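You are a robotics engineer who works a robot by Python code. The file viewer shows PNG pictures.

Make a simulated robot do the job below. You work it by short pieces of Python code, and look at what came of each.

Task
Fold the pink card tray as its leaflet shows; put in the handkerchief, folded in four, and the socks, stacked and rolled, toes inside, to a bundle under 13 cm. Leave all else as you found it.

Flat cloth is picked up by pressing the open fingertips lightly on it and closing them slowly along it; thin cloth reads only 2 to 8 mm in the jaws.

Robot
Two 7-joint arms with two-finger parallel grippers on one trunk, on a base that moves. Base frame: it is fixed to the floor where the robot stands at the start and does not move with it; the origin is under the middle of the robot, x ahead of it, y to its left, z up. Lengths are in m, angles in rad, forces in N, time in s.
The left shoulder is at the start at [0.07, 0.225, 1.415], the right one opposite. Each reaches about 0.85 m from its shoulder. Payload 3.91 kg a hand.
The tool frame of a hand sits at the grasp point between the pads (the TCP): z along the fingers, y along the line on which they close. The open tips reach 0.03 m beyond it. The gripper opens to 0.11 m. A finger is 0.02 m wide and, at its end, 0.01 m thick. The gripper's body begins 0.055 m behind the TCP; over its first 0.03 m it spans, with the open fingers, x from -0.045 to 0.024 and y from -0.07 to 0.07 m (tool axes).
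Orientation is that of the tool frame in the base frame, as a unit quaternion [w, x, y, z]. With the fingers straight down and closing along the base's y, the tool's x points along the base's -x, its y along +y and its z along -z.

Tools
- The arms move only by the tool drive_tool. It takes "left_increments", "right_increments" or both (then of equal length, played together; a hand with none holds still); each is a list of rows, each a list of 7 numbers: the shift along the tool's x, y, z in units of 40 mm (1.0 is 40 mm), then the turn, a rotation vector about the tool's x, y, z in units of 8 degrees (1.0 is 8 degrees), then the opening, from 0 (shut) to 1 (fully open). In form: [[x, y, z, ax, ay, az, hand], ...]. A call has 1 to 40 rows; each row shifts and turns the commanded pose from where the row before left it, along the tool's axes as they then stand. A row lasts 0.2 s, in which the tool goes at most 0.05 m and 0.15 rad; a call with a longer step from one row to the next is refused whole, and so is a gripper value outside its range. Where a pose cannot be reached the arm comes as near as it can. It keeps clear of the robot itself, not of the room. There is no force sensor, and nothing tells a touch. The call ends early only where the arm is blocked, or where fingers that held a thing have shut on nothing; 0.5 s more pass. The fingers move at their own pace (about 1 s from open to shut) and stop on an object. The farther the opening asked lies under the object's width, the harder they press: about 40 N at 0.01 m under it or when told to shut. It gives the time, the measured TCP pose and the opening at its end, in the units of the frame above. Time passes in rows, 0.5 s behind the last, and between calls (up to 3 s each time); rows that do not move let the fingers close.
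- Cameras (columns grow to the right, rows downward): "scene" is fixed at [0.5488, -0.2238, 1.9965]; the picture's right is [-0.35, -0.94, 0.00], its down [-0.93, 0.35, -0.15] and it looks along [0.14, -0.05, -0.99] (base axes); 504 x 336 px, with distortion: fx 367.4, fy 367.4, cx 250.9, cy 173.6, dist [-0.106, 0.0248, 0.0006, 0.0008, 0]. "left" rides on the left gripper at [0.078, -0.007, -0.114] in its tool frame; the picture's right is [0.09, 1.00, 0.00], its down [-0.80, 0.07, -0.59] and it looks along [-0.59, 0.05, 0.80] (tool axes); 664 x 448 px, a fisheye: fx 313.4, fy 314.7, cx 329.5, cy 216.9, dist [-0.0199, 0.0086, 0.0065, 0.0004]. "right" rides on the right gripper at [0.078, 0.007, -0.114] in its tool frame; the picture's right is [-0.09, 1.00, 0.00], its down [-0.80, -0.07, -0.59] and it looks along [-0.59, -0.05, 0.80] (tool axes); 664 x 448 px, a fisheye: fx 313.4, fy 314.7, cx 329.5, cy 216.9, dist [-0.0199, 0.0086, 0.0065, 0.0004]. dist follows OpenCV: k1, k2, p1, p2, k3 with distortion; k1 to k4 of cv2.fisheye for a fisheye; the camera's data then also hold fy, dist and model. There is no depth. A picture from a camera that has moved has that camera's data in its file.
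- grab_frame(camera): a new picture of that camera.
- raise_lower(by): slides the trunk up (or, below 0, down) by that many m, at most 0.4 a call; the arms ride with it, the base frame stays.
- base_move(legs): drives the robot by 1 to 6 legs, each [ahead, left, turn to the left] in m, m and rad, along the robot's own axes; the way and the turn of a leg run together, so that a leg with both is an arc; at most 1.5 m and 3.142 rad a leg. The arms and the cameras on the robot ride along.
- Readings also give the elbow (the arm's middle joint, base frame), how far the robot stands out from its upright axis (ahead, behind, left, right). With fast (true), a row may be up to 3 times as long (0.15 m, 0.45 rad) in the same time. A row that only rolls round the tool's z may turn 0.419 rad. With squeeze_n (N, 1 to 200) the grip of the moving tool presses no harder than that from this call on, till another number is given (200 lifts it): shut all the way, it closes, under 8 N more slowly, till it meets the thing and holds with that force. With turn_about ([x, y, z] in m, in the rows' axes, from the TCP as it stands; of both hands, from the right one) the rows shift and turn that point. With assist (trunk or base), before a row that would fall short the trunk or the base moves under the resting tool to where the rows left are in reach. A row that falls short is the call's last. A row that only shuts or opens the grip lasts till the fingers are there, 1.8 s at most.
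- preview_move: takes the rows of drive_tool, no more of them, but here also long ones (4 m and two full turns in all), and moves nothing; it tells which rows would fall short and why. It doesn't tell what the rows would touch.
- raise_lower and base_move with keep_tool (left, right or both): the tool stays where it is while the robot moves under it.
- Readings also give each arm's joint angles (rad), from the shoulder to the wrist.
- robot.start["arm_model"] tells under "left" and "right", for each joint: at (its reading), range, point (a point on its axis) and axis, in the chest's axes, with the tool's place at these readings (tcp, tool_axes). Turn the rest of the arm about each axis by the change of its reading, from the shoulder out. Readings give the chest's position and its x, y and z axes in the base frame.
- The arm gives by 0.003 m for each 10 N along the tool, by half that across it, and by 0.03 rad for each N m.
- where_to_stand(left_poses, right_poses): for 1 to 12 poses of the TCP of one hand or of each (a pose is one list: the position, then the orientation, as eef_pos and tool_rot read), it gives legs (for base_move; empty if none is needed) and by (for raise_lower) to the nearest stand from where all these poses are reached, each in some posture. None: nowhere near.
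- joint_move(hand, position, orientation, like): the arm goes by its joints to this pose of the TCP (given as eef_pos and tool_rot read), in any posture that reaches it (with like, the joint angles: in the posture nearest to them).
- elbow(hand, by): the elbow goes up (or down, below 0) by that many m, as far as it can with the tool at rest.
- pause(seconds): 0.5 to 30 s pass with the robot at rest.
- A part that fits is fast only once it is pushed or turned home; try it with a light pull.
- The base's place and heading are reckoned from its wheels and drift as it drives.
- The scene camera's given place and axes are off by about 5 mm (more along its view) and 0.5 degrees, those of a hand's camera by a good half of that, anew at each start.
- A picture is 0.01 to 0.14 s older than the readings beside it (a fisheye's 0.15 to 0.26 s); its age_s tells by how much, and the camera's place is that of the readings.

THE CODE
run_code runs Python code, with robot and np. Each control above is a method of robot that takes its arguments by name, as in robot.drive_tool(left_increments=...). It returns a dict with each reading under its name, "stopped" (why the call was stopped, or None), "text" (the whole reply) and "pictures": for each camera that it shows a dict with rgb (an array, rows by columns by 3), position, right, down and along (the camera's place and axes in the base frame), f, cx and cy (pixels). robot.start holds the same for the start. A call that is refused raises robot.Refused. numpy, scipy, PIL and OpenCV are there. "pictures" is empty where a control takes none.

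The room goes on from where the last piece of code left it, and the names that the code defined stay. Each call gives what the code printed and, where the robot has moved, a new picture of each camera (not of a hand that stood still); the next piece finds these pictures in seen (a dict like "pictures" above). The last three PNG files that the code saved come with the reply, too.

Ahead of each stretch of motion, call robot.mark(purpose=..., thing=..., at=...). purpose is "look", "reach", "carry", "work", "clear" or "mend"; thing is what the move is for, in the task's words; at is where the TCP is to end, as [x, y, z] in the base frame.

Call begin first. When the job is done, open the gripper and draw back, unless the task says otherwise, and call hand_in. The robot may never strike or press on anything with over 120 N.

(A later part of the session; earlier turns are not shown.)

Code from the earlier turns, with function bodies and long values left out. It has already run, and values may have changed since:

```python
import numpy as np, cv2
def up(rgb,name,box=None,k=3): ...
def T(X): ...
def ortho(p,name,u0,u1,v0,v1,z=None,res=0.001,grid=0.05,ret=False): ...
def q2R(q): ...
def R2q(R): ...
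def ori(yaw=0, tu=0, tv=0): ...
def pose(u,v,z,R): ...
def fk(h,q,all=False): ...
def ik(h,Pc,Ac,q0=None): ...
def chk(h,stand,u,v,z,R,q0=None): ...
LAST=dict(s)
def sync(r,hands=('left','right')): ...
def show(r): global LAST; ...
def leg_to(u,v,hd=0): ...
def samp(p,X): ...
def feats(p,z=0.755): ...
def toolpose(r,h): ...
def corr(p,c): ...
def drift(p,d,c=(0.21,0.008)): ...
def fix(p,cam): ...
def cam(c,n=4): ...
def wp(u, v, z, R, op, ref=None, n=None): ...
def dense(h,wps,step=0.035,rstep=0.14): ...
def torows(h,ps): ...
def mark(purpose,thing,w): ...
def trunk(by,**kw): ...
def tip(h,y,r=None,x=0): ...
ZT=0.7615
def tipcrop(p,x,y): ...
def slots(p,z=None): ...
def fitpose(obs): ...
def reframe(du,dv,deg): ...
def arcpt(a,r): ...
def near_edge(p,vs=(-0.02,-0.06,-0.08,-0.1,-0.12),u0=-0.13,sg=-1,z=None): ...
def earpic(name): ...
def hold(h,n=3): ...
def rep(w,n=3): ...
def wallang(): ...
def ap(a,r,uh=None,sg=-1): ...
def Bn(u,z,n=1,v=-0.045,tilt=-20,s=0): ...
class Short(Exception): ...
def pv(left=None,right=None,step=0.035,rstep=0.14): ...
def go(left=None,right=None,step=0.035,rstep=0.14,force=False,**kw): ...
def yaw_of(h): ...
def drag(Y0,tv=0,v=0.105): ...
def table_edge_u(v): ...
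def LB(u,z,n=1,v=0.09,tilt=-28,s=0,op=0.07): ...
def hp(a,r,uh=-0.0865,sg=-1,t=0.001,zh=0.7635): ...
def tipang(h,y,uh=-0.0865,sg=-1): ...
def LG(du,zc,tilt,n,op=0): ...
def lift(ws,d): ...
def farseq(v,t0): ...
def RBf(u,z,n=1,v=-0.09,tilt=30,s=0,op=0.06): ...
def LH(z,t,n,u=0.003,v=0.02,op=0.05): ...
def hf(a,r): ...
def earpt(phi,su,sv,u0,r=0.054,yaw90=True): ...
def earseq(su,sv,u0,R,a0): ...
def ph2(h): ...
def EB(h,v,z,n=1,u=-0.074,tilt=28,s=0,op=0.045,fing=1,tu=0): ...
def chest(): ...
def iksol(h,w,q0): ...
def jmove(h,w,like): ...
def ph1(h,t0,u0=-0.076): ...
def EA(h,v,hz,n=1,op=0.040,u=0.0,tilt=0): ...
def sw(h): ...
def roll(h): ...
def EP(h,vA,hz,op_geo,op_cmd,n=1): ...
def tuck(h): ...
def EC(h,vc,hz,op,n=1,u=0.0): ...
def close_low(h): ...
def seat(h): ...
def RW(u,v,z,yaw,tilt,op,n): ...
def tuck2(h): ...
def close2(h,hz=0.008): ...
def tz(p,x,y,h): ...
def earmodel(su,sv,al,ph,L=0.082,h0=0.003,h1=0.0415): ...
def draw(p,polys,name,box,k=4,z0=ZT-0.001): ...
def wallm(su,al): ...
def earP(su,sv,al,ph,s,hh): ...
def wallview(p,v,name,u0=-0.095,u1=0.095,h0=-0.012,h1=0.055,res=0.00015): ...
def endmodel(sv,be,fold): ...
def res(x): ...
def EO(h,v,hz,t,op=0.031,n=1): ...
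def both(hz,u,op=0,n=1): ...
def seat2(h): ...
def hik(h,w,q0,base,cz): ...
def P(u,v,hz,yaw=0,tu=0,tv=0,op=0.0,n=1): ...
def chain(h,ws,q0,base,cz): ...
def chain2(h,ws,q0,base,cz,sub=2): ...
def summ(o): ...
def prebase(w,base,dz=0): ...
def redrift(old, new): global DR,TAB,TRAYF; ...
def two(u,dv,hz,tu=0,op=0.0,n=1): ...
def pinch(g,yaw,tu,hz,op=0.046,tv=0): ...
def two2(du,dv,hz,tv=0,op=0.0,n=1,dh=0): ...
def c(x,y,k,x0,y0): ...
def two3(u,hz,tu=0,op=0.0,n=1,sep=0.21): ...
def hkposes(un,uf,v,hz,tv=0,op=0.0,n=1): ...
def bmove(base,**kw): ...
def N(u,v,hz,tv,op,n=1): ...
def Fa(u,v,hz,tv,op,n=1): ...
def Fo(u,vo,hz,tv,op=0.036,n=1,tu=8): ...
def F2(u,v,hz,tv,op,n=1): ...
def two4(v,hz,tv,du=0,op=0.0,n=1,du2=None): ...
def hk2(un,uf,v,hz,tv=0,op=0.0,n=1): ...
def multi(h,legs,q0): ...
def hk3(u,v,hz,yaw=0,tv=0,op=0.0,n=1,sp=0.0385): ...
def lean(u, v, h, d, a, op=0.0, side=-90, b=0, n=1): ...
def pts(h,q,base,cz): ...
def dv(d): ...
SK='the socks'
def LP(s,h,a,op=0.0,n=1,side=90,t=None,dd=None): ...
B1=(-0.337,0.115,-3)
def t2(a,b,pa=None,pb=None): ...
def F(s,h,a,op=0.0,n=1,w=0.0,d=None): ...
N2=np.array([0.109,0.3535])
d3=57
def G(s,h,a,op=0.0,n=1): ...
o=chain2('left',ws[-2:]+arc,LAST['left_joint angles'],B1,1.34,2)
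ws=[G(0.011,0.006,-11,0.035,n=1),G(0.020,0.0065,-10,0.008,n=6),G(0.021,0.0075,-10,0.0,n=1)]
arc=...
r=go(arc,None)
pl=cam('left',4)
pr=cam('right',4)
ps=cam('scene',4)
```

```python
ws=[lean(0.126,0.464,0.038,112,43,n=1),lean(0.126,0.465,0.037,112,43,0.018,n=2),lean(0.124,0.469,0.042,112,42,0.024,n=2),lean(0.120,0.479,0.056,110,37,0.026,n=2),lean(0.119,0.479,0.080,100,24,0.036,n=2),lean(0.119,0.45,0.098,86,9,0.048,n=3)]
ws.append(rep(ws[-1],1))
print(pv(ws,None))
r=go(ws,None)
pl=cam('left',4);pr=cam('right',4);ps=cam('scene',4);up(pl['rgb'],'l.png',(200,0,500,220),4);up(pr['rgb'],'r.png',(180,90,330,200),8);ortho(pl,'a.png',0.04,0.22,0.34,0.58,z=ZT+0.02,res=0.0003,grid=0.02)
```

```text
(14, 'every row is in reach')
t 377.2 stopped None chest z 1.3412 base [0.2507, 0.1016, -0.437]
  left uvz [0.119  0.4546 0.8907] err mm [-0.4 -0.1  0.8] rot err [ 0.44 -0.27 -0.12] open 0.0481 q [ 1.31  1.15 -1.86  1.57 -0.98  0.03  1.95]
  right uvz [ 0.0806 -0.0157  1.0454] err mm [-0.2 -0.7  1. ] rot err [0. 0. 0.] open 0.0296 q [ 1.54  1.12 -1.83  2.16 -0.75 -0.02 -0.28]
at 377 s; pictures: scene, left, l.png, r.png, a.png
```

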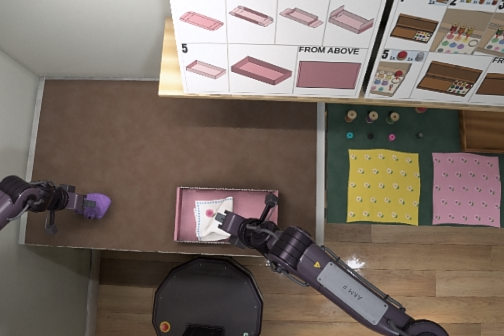

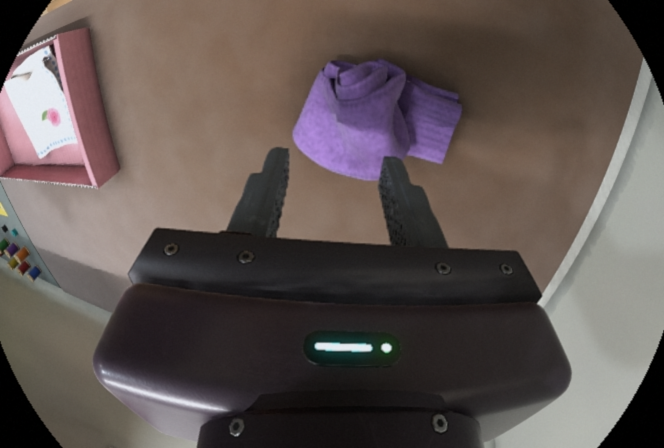

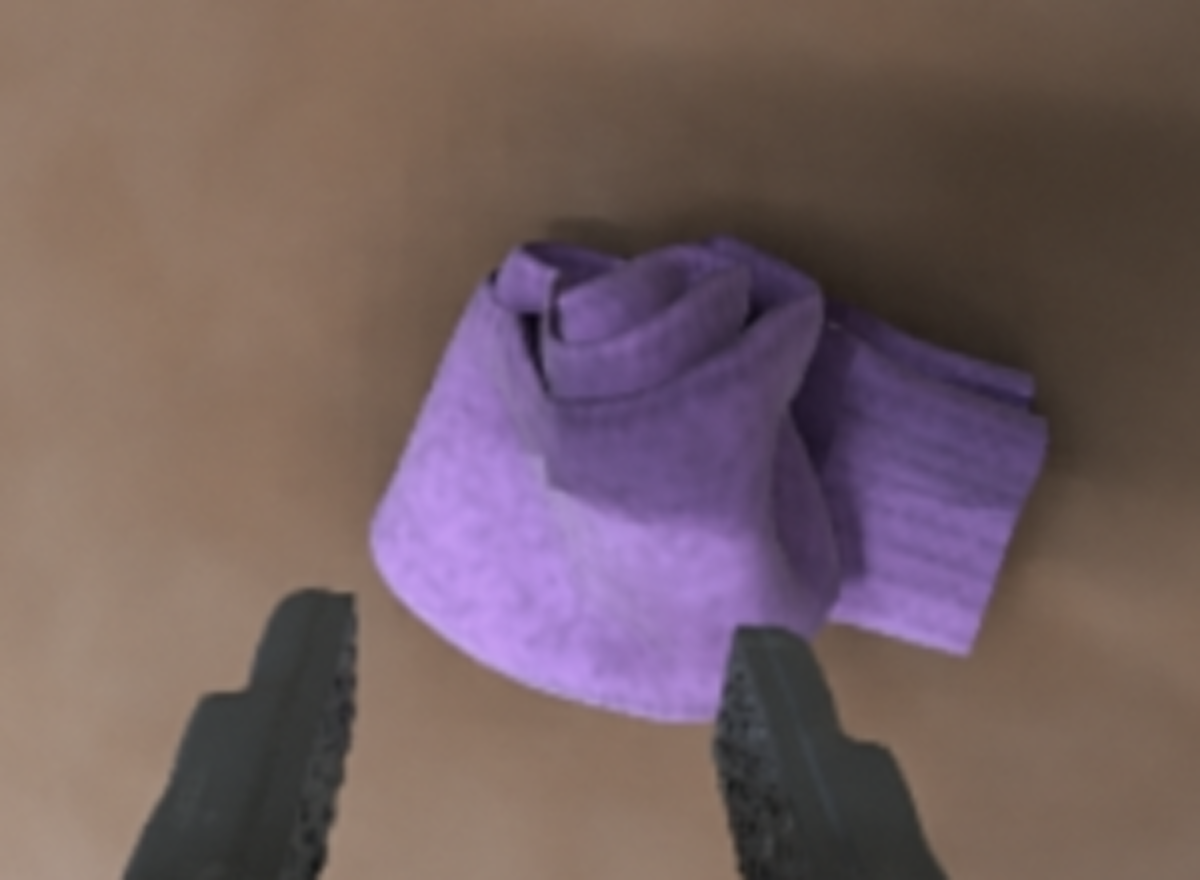

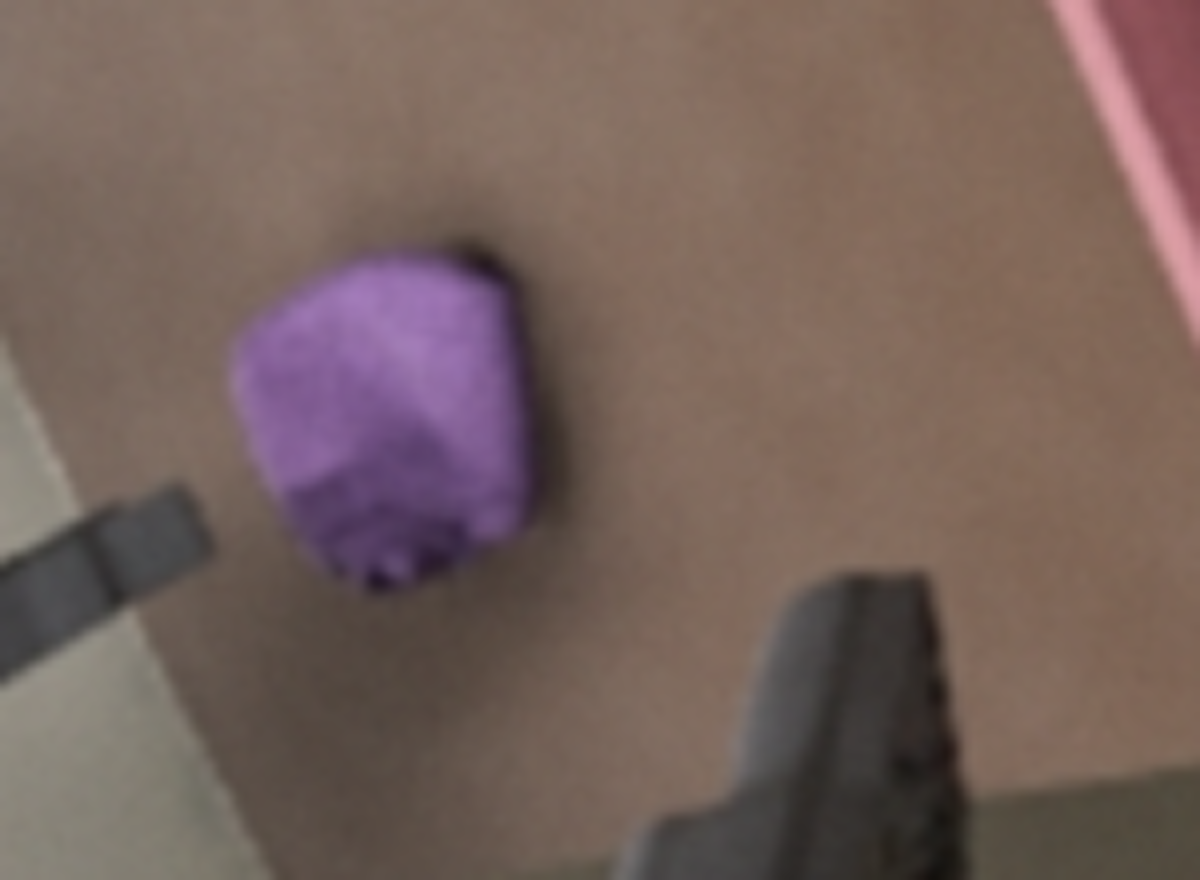

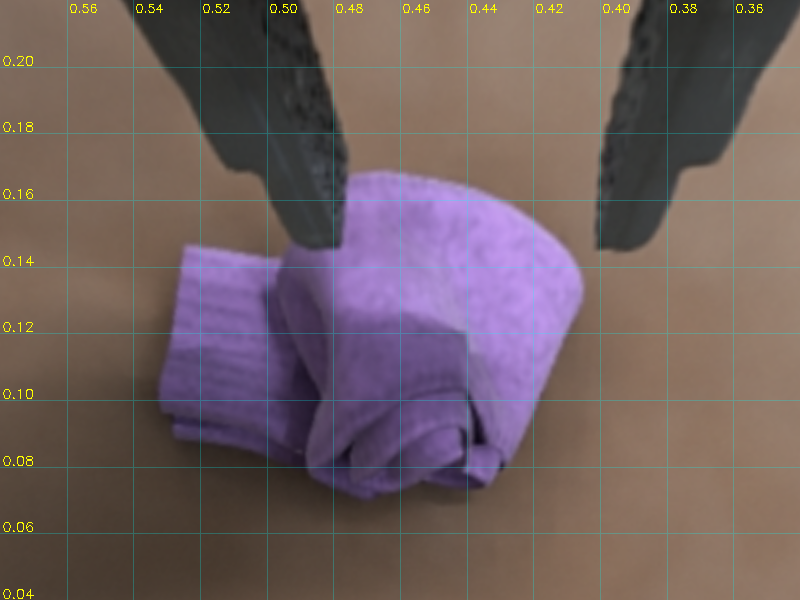

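```python
print(t2((200+372/4,535/4),(180+500/8,90+285/8),pl,pr),t2((200+490/4,280/4),(180+522/8,90+490/8),pl,pr),t2((200+548/4,485/4),(180+425/8,90+420/8),pl,pr),t2((200+820/4,290/4),(180+290/8,90+490/8),pl,pr))
N2=np.array([0.111,0.4145]);d3=66
ws=[G(0.02,0.078,-3,0.038,n=2),G(0.007,0.04,-12,0.038,n=2),G(0.009,0.016,-12,0.038,n=2),G(0.009,0.0066,-12,0.038,n=2)]
ws.append(rep(ws[-1],1))
arc=[lean(0.119,0.437,0.028,68,-5,n=2),lean(0.120,0.453,0.056,76,5,n=2),lean(0.121,0.480,0.073,88,16,n=3),lean(0.121,0.508,0.072,100,27,n=3),lean(0.121,0.527,0.052,110,37,n=2)]
o=chain2('left',ws[-2:]+arc,LAST['left_joint angles'],B1,1.34,2)
for x in o: print(round(x[1]*1e3),round(x[3],2),np.round(x[0],2),np.round(pts('left',x[0],B1,1.34)[3:6],2).tolist())
mark('work',SK,arc[-1])
r=go(ws,None)
print(tip('left',1),tip('left',-1))
pl=cam('left',4);pr=cam('right',4);up(pl['rgb'],'l.png',(220,30,520,240),4);up(pr['rgb'],'r.png',(180,90,330,200),8)
```

```text
[0.1341 0.4024 0.008  0.0029] [0.0821 0.4276 0.0101 0.0006] [0.114  0.44   0.0217 0.0053] [0.0925 0.4888 0.0332 0.0159]
0 0.54 [ 1.11  0.84 -1.88  1.43 -0.92 -0.41  1.78] [[-0.06, 0.53, 1.24], [0.11, 0.39, 1.06], [0.1, 0.38, 0.98]]
0 0.5 [ 1.01  0.86 -1.73  1.42 -0.96 -0.47  1.72] [[-0.07, 0.54, 1.23], [0.11, 0.4, 1.06], [0.1, 0.38, 0.98]]
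0 0.46 [ 1.02  0.94 -1.65  1.41 -1.   -0.32  1.65] [[-0.09, 0.56, 1.24], [0.12, 0.43, 1.08], [0.11, 0.42, 1.01]]
0 0.43 [ 1.06  1.04 -1.61  1.38 -1.03 -0.07  1.69] [[-0.1, 0.57, 1.26], [0.13, 0.48, 1.11], [0.12, 0.47, 1.04]]
0 0.47 [ 1.04  1.13 -1.58  1.3  -1.    0.19  1.74] [[-0.12, 0.59, 1.27], [0.12, 0.55, 1.12], [0.12, 0.54, 1.05]]
0 0.59 [ 0.93  1.19 -1.51  1.18 -0.88  0.45  1.8 ] [[-0.14, 0.6, 1.26], [0.1, 0.61, 1.11], [0.1, 0.61, 1.03]]
0 0.76 [ 0.73  1.17 -1.39  1.03 -0.71  0.66  1.88] [[-0.16, 0.6, 1.24], [0.06, 0.65, 1.06], [0.08, 0.65, 0.99]]
t 379.4 stopped None chest z 1.34 base [0.2507, 0.1016, -0.437]
  left uvz [0.1119 0.4171 0.7989] err mm [-0.2  0.1  0.7] rot err [ 0.09 -0.23  0.1 ] open 0.0382 q [ 1.21  0.82 -2.04  1.48 -0.88 -0.39  1.87]
  right uvz [ 0.0804 -0.0158  1.0455] err mm [-0.4 -0.8  1.1] rot err [0. 0. 0.] open 0.0296 q [ 1.55  1.12 -1.83  2.17 -0.75 -0.02 -0.27]
[0.1221 0.4399 0.7736] [0.107  0.4058 0.7655]
at 379 s; pictures: scene, left, l.png, r.png
```

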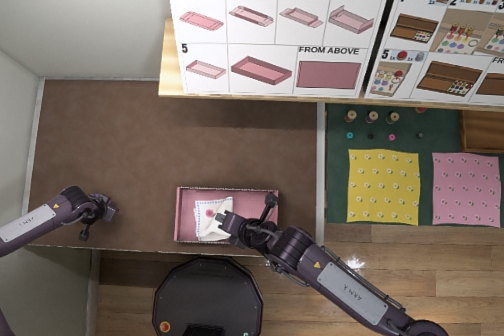

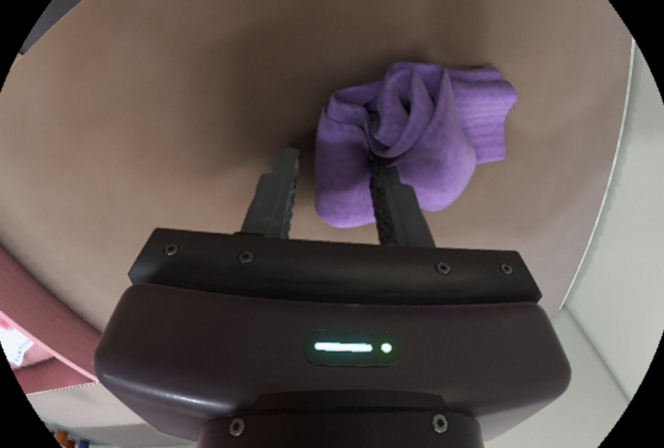

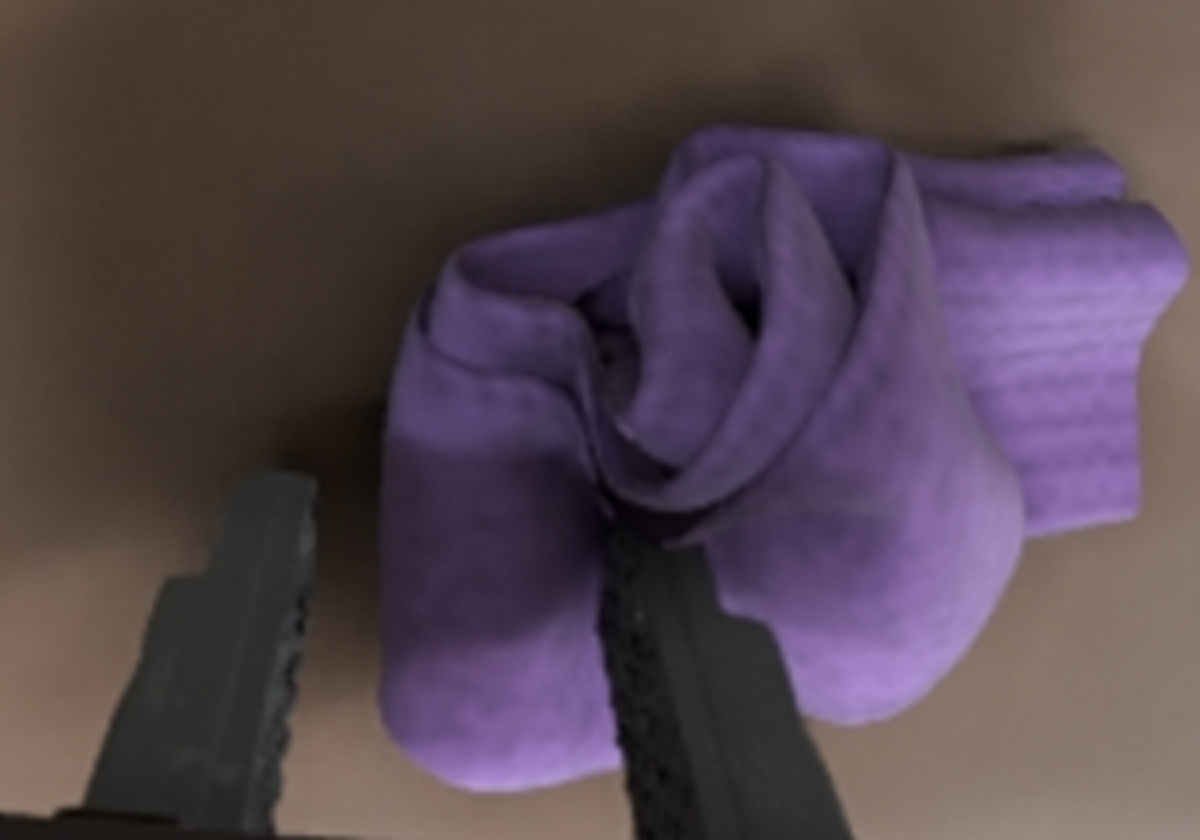

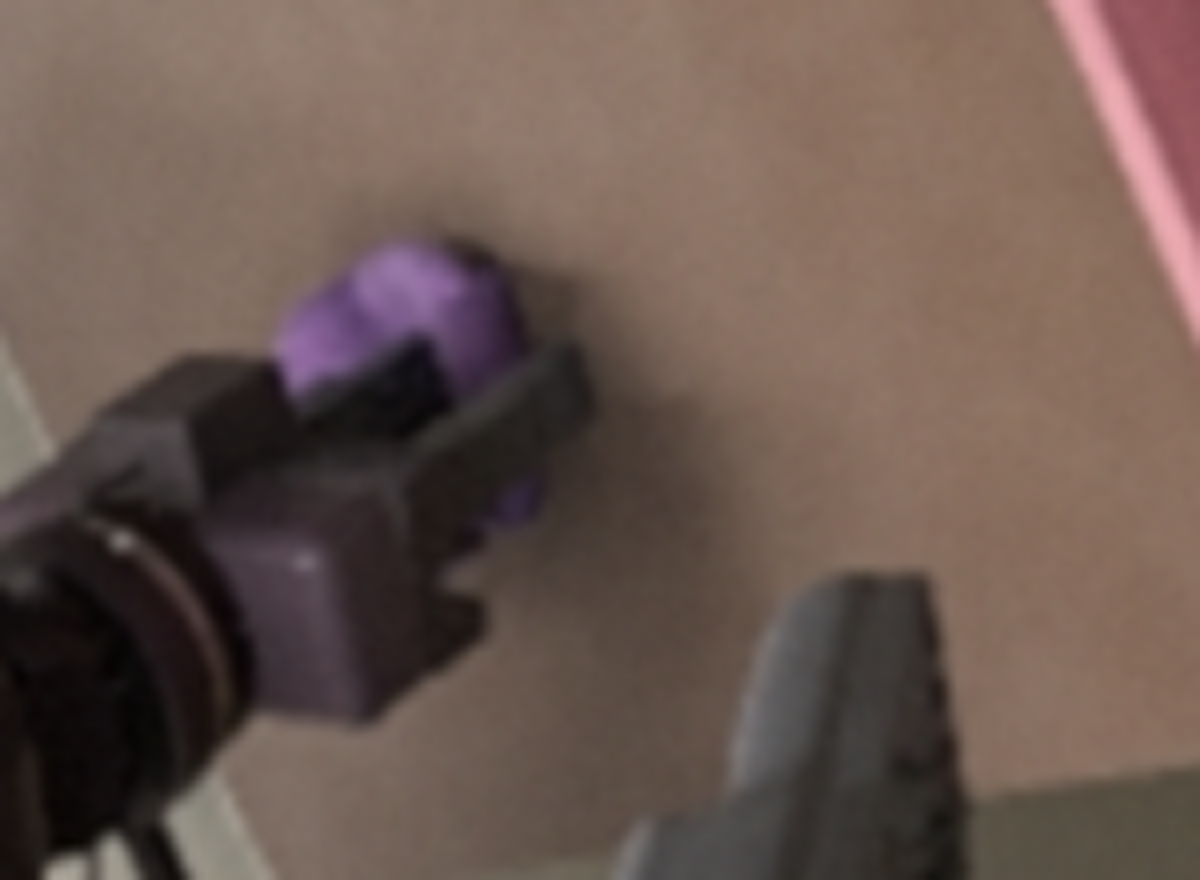

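```python
ws=[G(0.010,0.0058,-12,0.034,n=1),G(0.020,0.0055,-10,0.008,n=6),G(0.021,0.006,-10,0.0,n=1)]
ws.append(rep(ws[-1],2))
r=go(ws,None)
assert r['left_opening']>0.003
arc=[lean(0.120,0.438,0.027,68,-5,n=2),lean(0.120,0.453,0.053,76,5,n=2),lean(0.121,0.479,0.069,88,16,n=3)]
arc.append(rep(arc[-1],1))
r=go(arc,None)
pl=cam('left',4);pr=cam('right',4);up(pl['rgb'],'l.png',(220,20,520,240),4);up(pr['rgb'],'r.png',(170,90,320,200),8)
```

```text
t 381.5 stopped None chest z 1.34 base [0.2507, 0.1016, -0.437]
  left uvz [0.1172 0.4279 0.7992] err mm [-0.2 -1.   1.4] rot err [-0.13 -0.19 -0.07] open 0.0055 q [ 1.21  0.85 -2.03  1.46 -0.86 -0.33  1.81]
  right uvz [ 0.0802 -0.016   1.0454] err mm [-0.6 -1.   1. ] rot err [0. 0. 0.] open 0.0296 q [ 1.55  1.12 -1.83  2.17 -0.75 -0.02 -0.27]
t 383.6 stopped None chest z 1.3399 base [0.2507, 0.1016, -0.437]
  left uvz [0.1207 0.4881 0.8605] err mm [-0.6  0.8  0.4] rot err [-0.15 -0.43 -0.13] open 0.0055 q [ 1.22  1.15 -1.85  1.38 -0.87  0.23  1.83]
  right uvz [ 0.0805 -0.0152  1.0455] err mm [-0.3 -0.2  1.1] rot err [-0.11 -0.   -0.01] open 0.0296 q [ 1.55  1.12 -1.83  2.17 -0.75 -0.02 -0.27]
at 384 s; pictures: scene, left, l.png, r.png
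```

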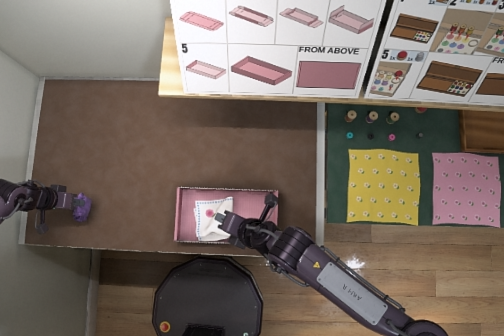

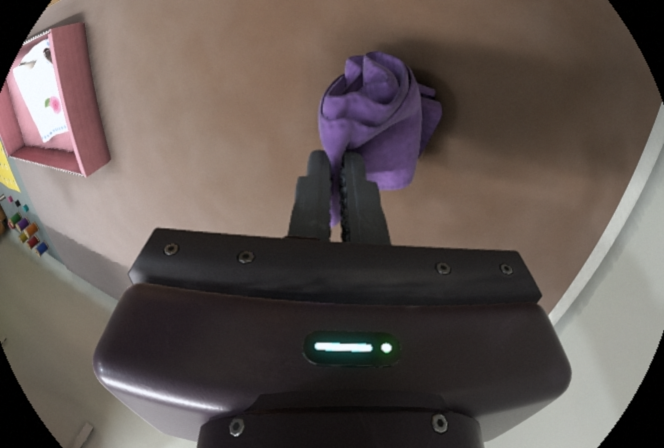

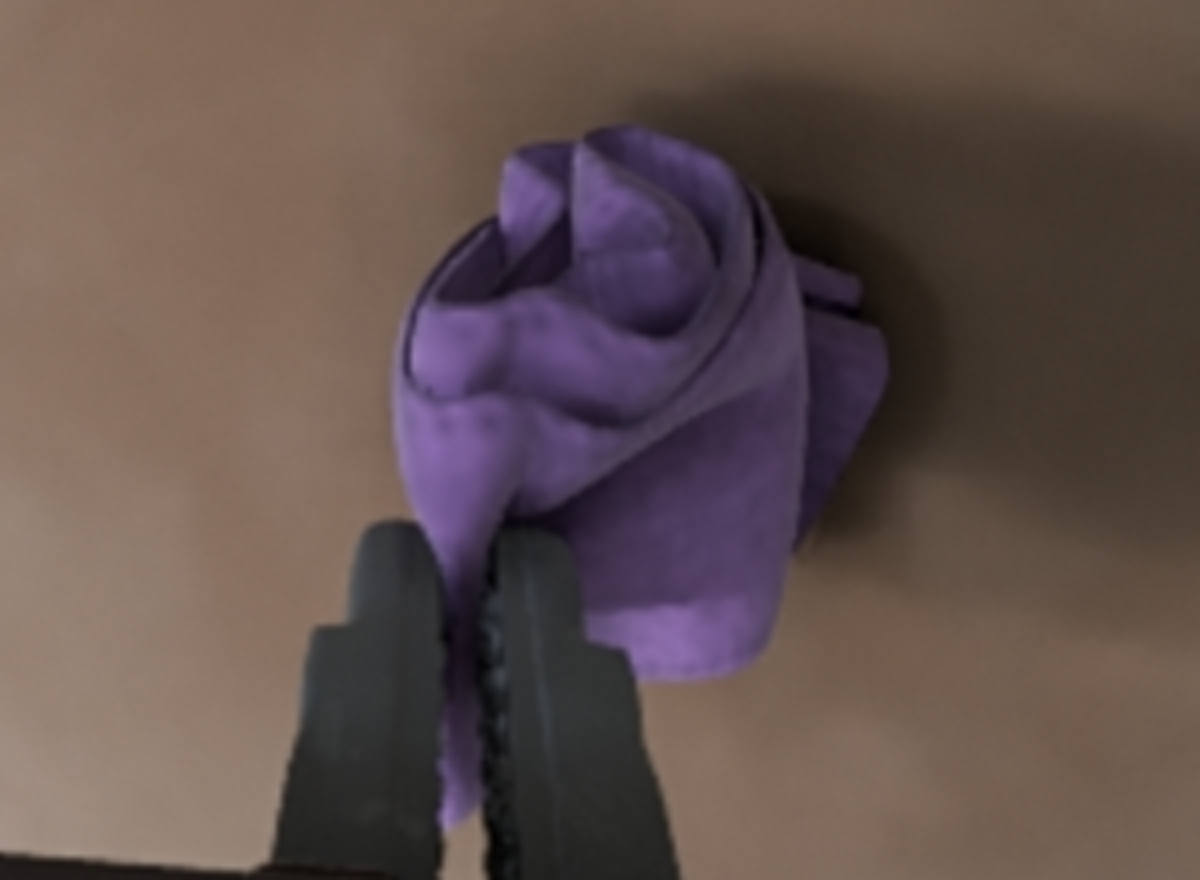

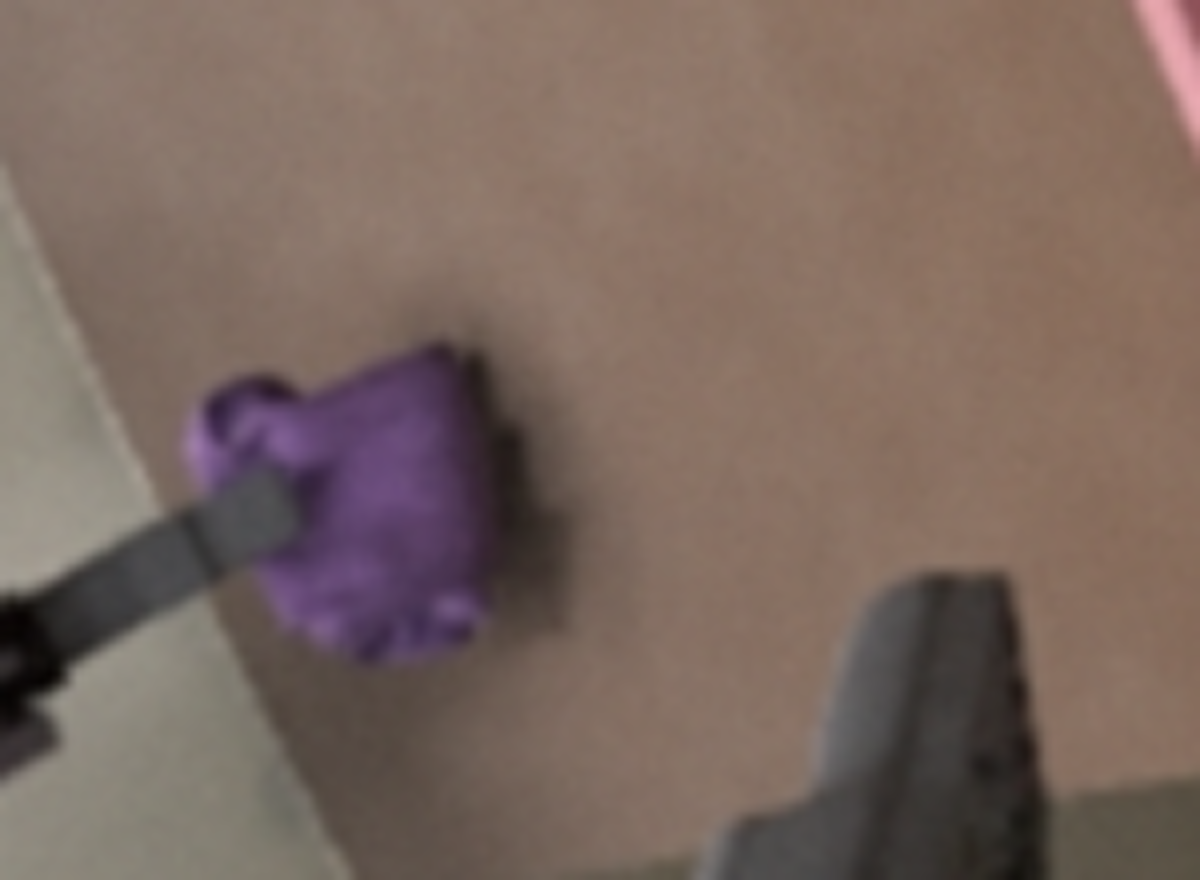

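```python
arc=[lean(0.122,0.505,0.068,98,27,n=3),lean(0.123,0.524,0.050,106,36,n=3),lean(0.123,0.528,0.040,107,38,n=1)]
arc.append(rep(arc[-1],1))
print(pv(arc,None))
r=go(arc,None);print(T(r['left_elbow']))
pl=cam('left',4);pr=cam('right',4);ps=cam('scene',4);up(pl['rgb'],'l.png',(220,20,520,240),4);up(pr['rgb'],'r.png',(170,90,320,200),8);ortho(ps,'a.png',0.0,0.24,0.38,0.72,z=ZT+0.02,res=0.0004,grid=0.02)
```

```text
(8, 'every row is in reach')
t 386.2 stopped None chest z 1.3399 base [0.2507, 0.1016, -0.437]
  left uvz [0.1179 0.546  0.8258] err mm [ 0.3  0.3 -0.1] rot err [0.16 0.   0.21] open 0.0055 q [ 0.89  1.16 -1.72  1.02 -0.51  0.76  1.98]
  right uvz [ 0.0803 -0.0148  1.0456] err mm [-0.5  0.2  1.2] rot err [-0.11 -0.   -0.01] open 0.0296 q [ 1.55  1.12 -1.83  2.17 -0.75 -0.02 -0.27]
[-0.136   0.5984  1.25  ]
at 386 s; pictures: scene, left, l.png, r.png, a.png
```

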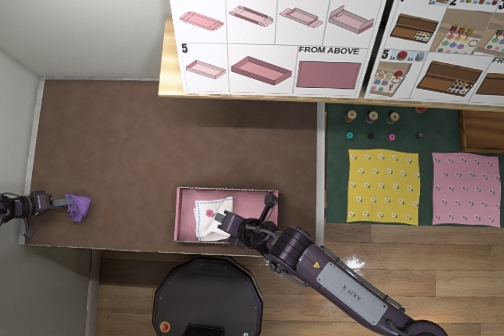

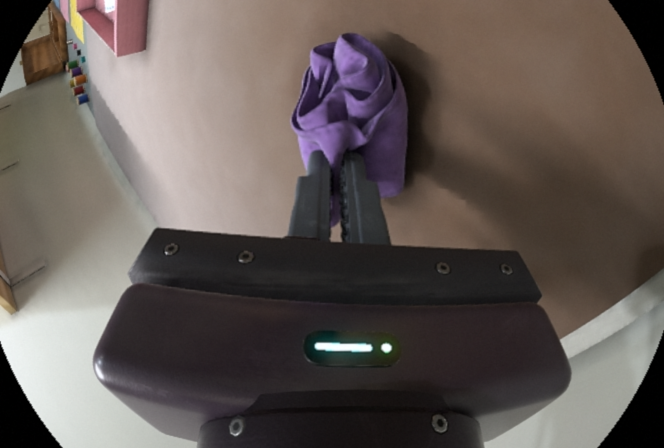

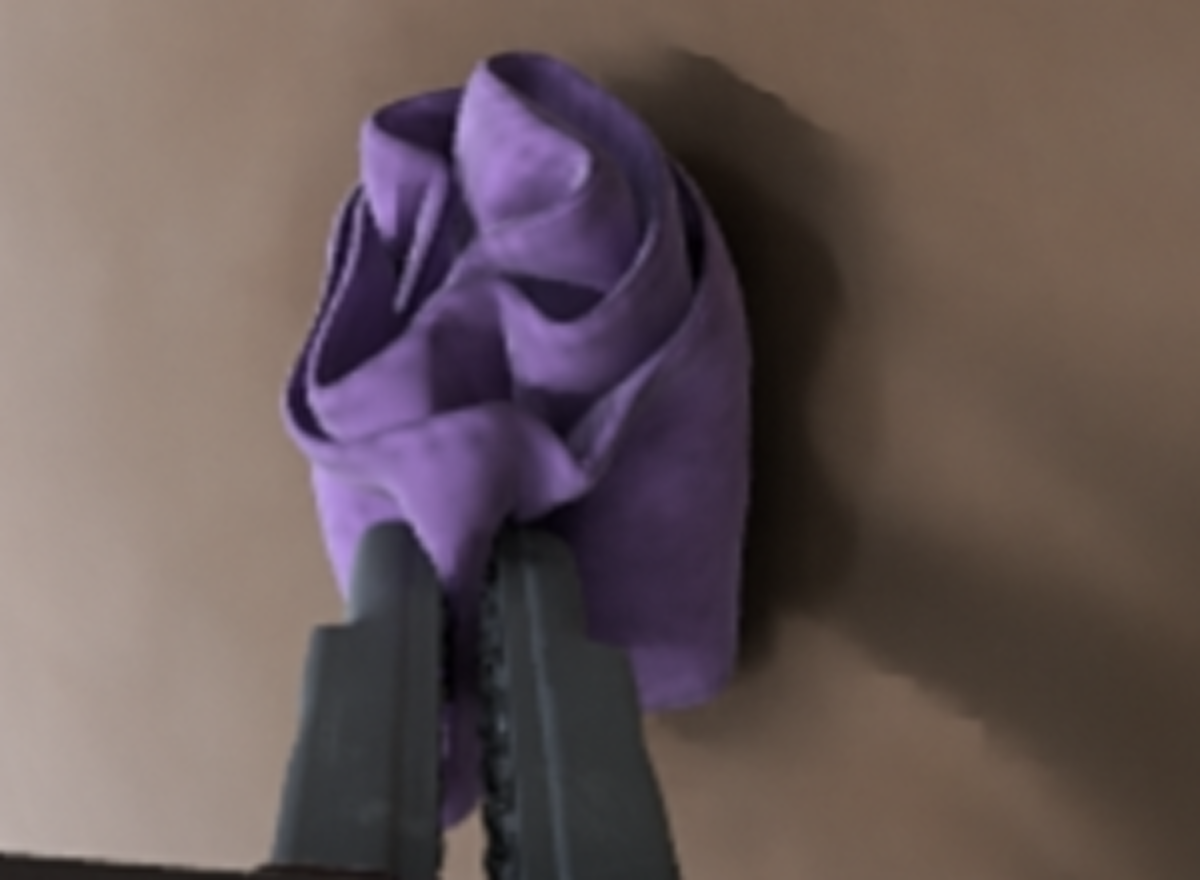

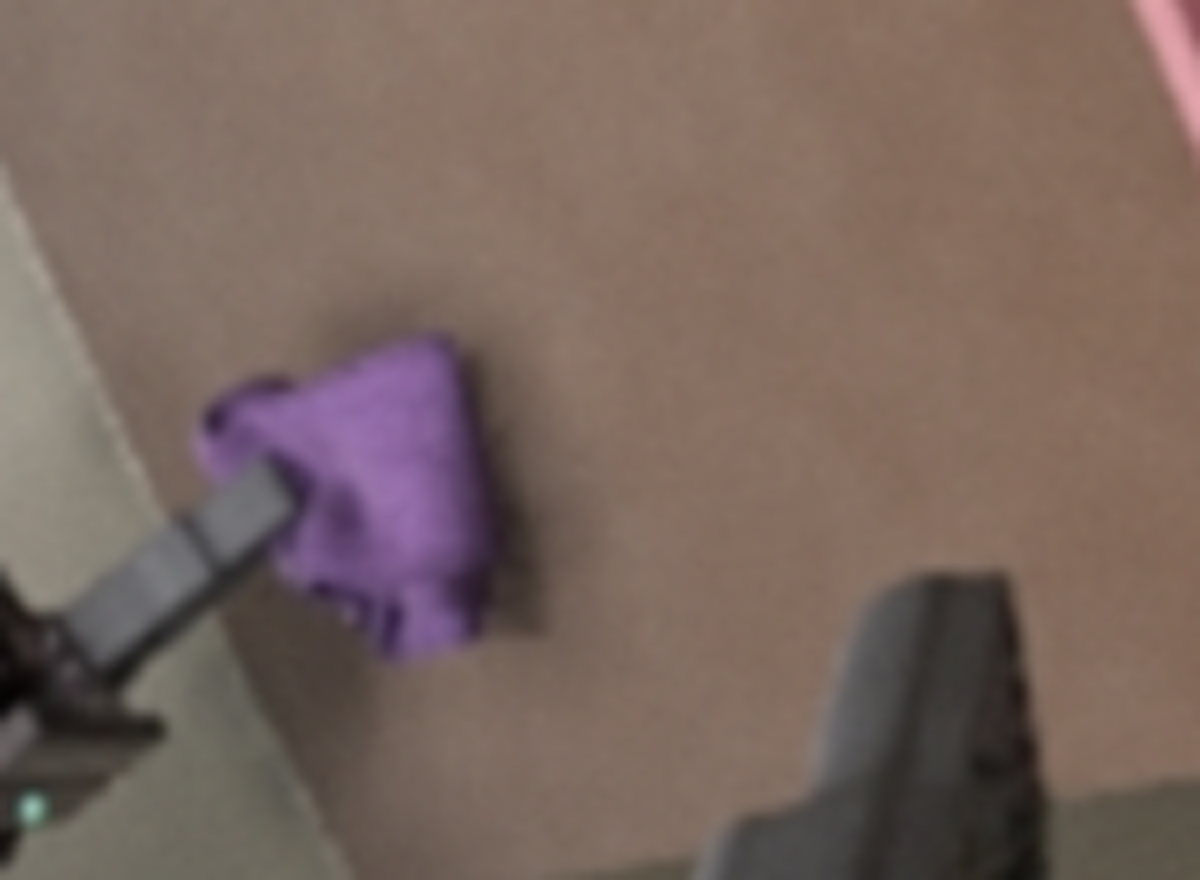

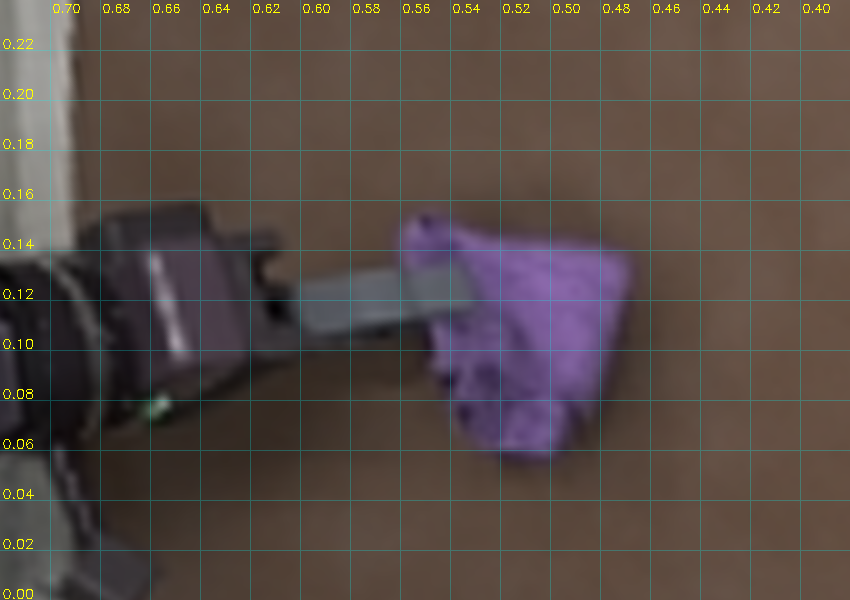

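```python
ws=[lean(0.123,0.528,0.039,107,38,0.018,n=2),lean(0.122,0.531,0.044,107,37,0.024,n=2),lean(0.119,0.539,0.059,106,32,0.028,n=2),lean(0.115,0.537,0.083,100,20,0.045,n=2),lean(0.11,0.515,0.095,92,5,0.07,n=3)]
ws.append(rep(ws[-1],1))
print(pv(ws,None))
mark('clear',SK,ws[-1])
r=go(ws,None)
pl=cam('left',4);pr=cam('right',4);ps=cam('scene',4);up(pl['rgb'],'l.png',(240,0,460,200),5);up(pr['rgb'],'r.png',(170,110,270,200),10);ortho(ps,'a.png',0.0,0.24,0.38,0.72,z=ZT+0.02,res=0.0004,grid=0.02)
```

```text
(12, 'every row is in reach')
t 389.5 stopped None chest z 1.3405 base [0.2507, 0.1016, -0.437]
  left uvz [0.11   0.5182 0.8875] err mm [0.1 0.6 0.3] rot err [-0.08 -0.21  0.13] open 0.0702 q [ 1.29  1.23 -1.85  1.52 -0.98  0.02  1.93]
  right uvz [ 0.0802 -0.0147  1.0457] err mm [-0.6  0.3  1.3] rot err [-0.11 -0.11 -0.04] open 0.0296 q [ 1.55  1.12 -1.83  2.17 -0.75 -0.02 -0.27]
at 390 s; pictures: scene, left, l.png, r.png, a.png
```

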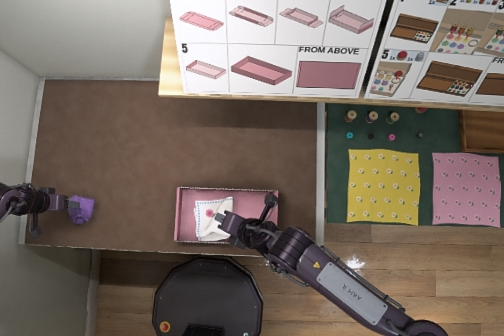

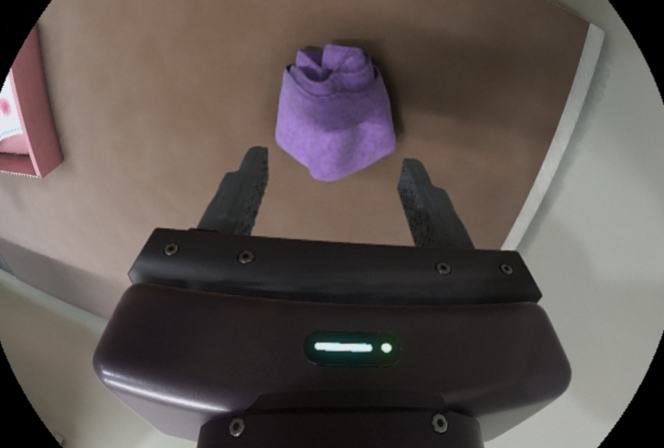

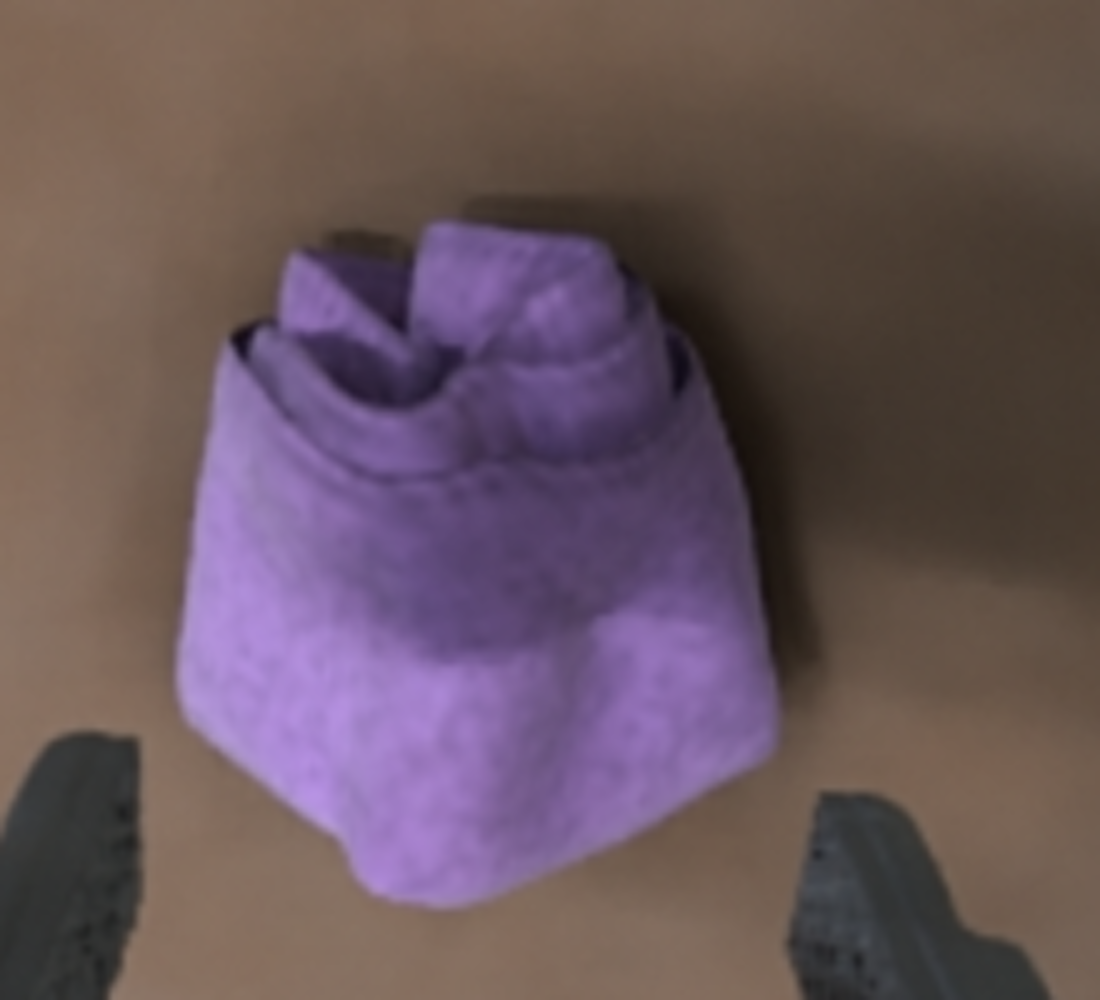

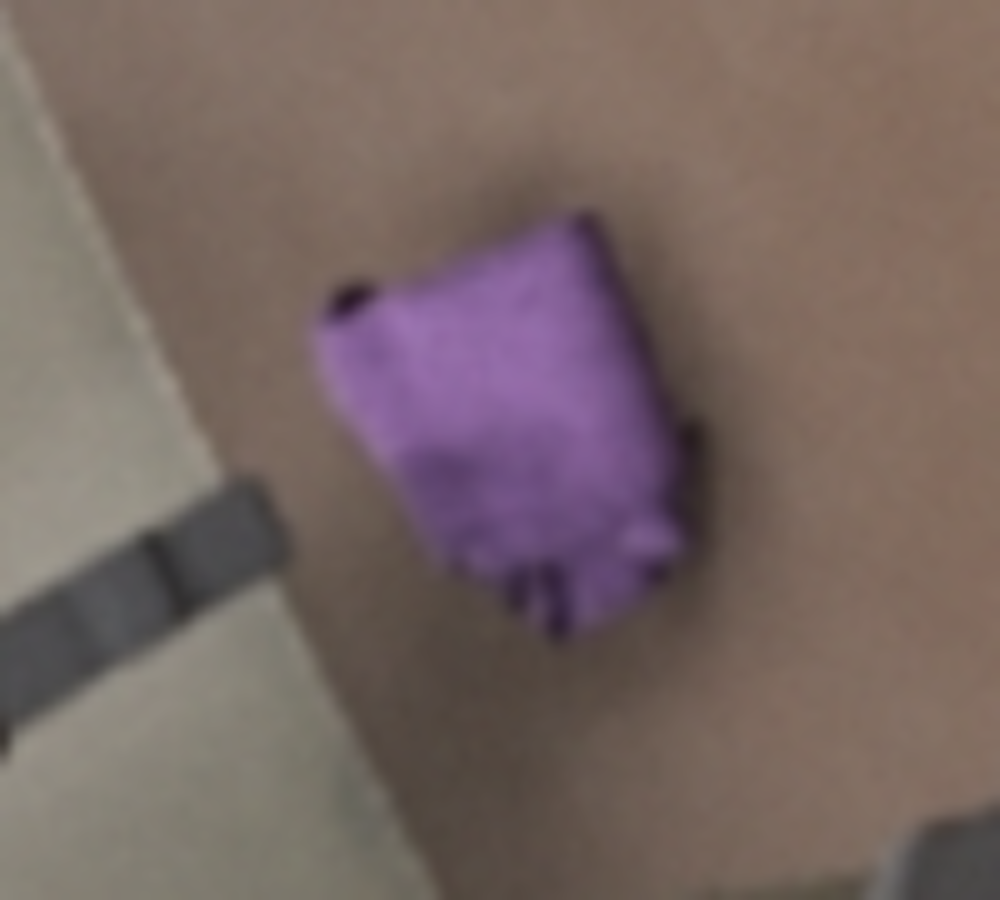

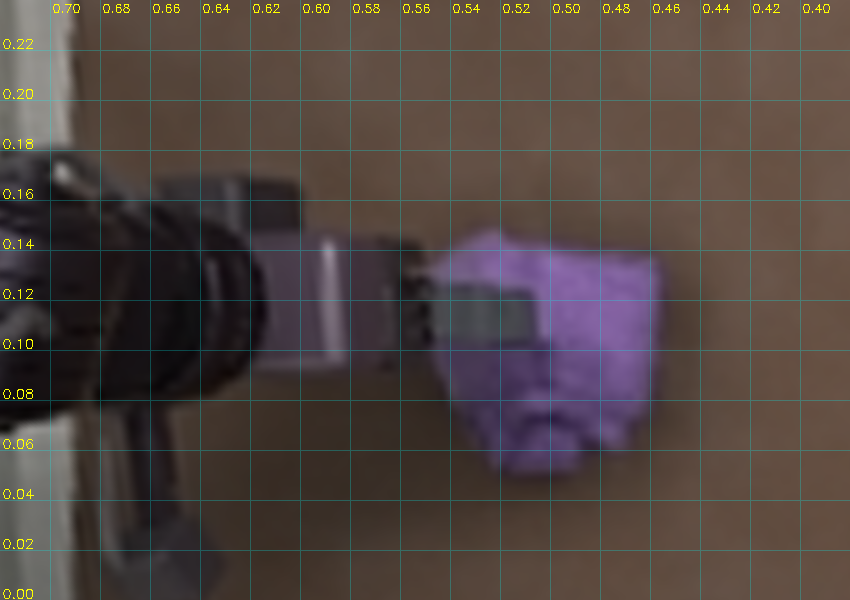

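```python
ortho(pl,'a.png',0.02,0.2,0.42,0.6,z=ZT+0.02,res=0.0003,grid=0.02)
ortho(ps,'b.png',-0.03,0.23,-0.2,0.22,z=ZT+0.003,res=0.0005,grid=0.02)
qL=np.array(LAST['left_joint angles'])
for cz in(1.34,1.25):
 for dd,a,b in((90,15,0),(80,15,0),(90,22,5),(80,22,8),(70,20,0)):
  ws=[lean(0.103,0.502,0.004,90,0),lean(0.103,0.49,0.1,90,3),lean(0.11,0.2,0.12,85,10),lean(0.10,-0.06,0.11,dd,a,b=b),lean(0.10,-0.085,0.008,dd,a,b=b)]
  o=chain2('left',ws,qL,B1,cz,3)
  print(cz,dd,a,b,[(round(x[1]*1e3),round(float(x[3]),2)) for x in o],np.round(o[-1][0],2))
```

```text
1.34 90 15 0 [(0, 0.61), (0, 0.39), (0, 0.34), (0, 0.31), (0, 0.11)] [ 0.81 -0.29 -1.22  0.52 -0.9  -0.55  1.98]
1.34 80 15 0 [(0, 0.61), (0, 0.39), (0, 0.34), (0, 0.31), (0, 0.05)] [ 0.81 -0.35 -1.09  0.39 -0.9  -0.58  1.68]
1.34 90 22 5 [(0, 0.61), (0, 0.39), (0, 0.34), (0, 0.43), (0, 0.29)] [ 0.74 -0.11 -1.3   0.83 -0.76 -0.52  2.04]
1.34 80 22 8 [(0, 0.61), (0, 0.39), (0, 0.34), (0, 0.48), (0, 0.3)] [ 0.8  -0.1  -1.41  0.82 -0.77 -0.41  1.98]
1.34 70 20 0 [(0, 0.61), (0, 0.39), (0, 0.34), (0, 0.34), (0, 0.01)] [ 1.09 -0.39 -2.21  0.48 -0.71  0.39  2.41]
1.25 90 15 0 [(0, 0.42), (0, 0.22), (0, 0.31), (0, 0.15), (0, 0.24)] [ 1.02 -0.16 -1.43  0.89 -1.14 -0.41  2.48]
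1.25 80 15 0 [(0, 0.42), (0, 0.22), (0, 0.31), (0, 0.28), (0, 0.2)] [ 1.12 -0.2  -1.59  0.85 -1.12 -0.2   2.39]
1.25 90 22 5 [(0, 0.42), (0, 0.22), (0, 0.31), (0, 0.22), (0, 0.38)] [ 0.84 -0.02 -1.26  1.12 -1.01 -0.6   2.33]
1.25 80 22 8 [(0, 0.42), (0, 0.22), (0, 0.31), (0, 0.35), (0, 0.4)] [ 0.93 -0.   -1.4   1.13 -0.98 -0.47  2.27]
1.25 70 20 0 [(0, 0.42), (0, 0.22), (0, 0.31), (0, 0.35), (0, 0.23)] [ 1.16 -0.17 -1.68  0.84 -1.05  0.    2.24]
at 390 s; pictures: a.png, b.png
```

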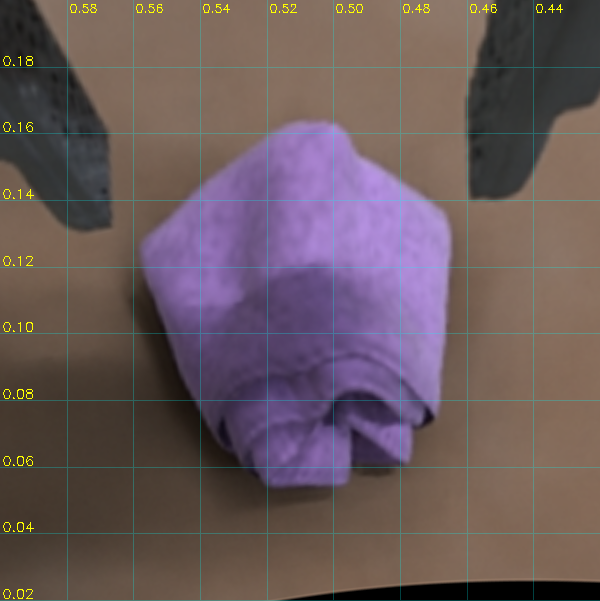

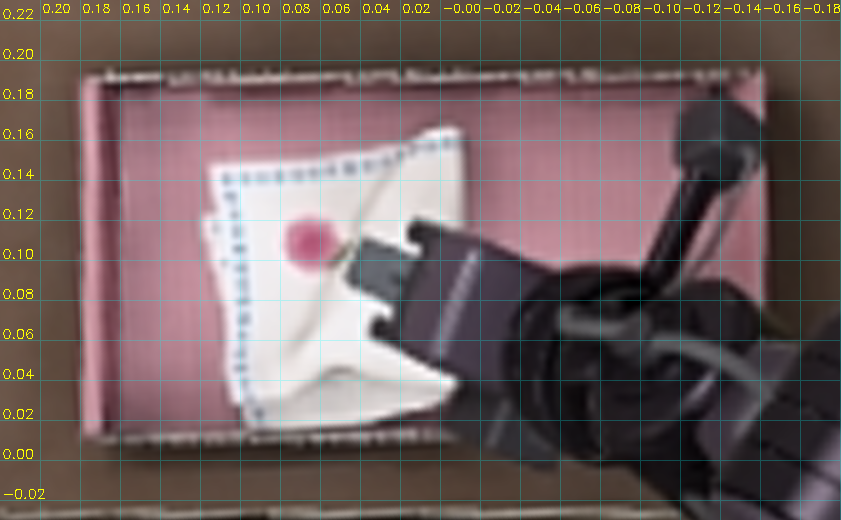

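```python
cb=(0.102,0.508)
ws=[lean(0.104,0.510,0.07,90,1,0.108,n=2),lean(*cb,0.03,90,0,0.108,n=2),lean(*cb,0.003,90,0,0.108,n=2),lean(*cb,0.003,90,0,0.040,n=8)]
ws.append(rep(ws[-1],2))
mark('reach',SK,ws[-1])
r=go(ws,None)
pl=cam('left',4);pr=cam('right',4);up(pl['rgb'],'l.png',(220,30,460,250),4);up(pr['rgb'],'r.png',(150,110,270,210),10)
```

```text
t 400.7 stopped None chest z 1.3398 base [0.2507, 0.1016, -0.437]
  left uvz [0.1018 0.5076 0.7954] err mm [-0.2 -0.4  0.1] rot err [-0.02  0.11  0.14] open 0.0403 q [ 1.14  1.03 -1.94  1.34 -0.8  -0.06  1.95]
  right uvz [ 0.0803 -0.0152  1.0455] err mm [-0.5 -0.2  1.1] rot err [-0.11 -0.   -0.01] open 0.0296 q [ 1.55  1.12 -1.83  2.17 -0.75 -0.02 -0.27]
at 401 s; pictures: scene, left, l.png, r.png
```

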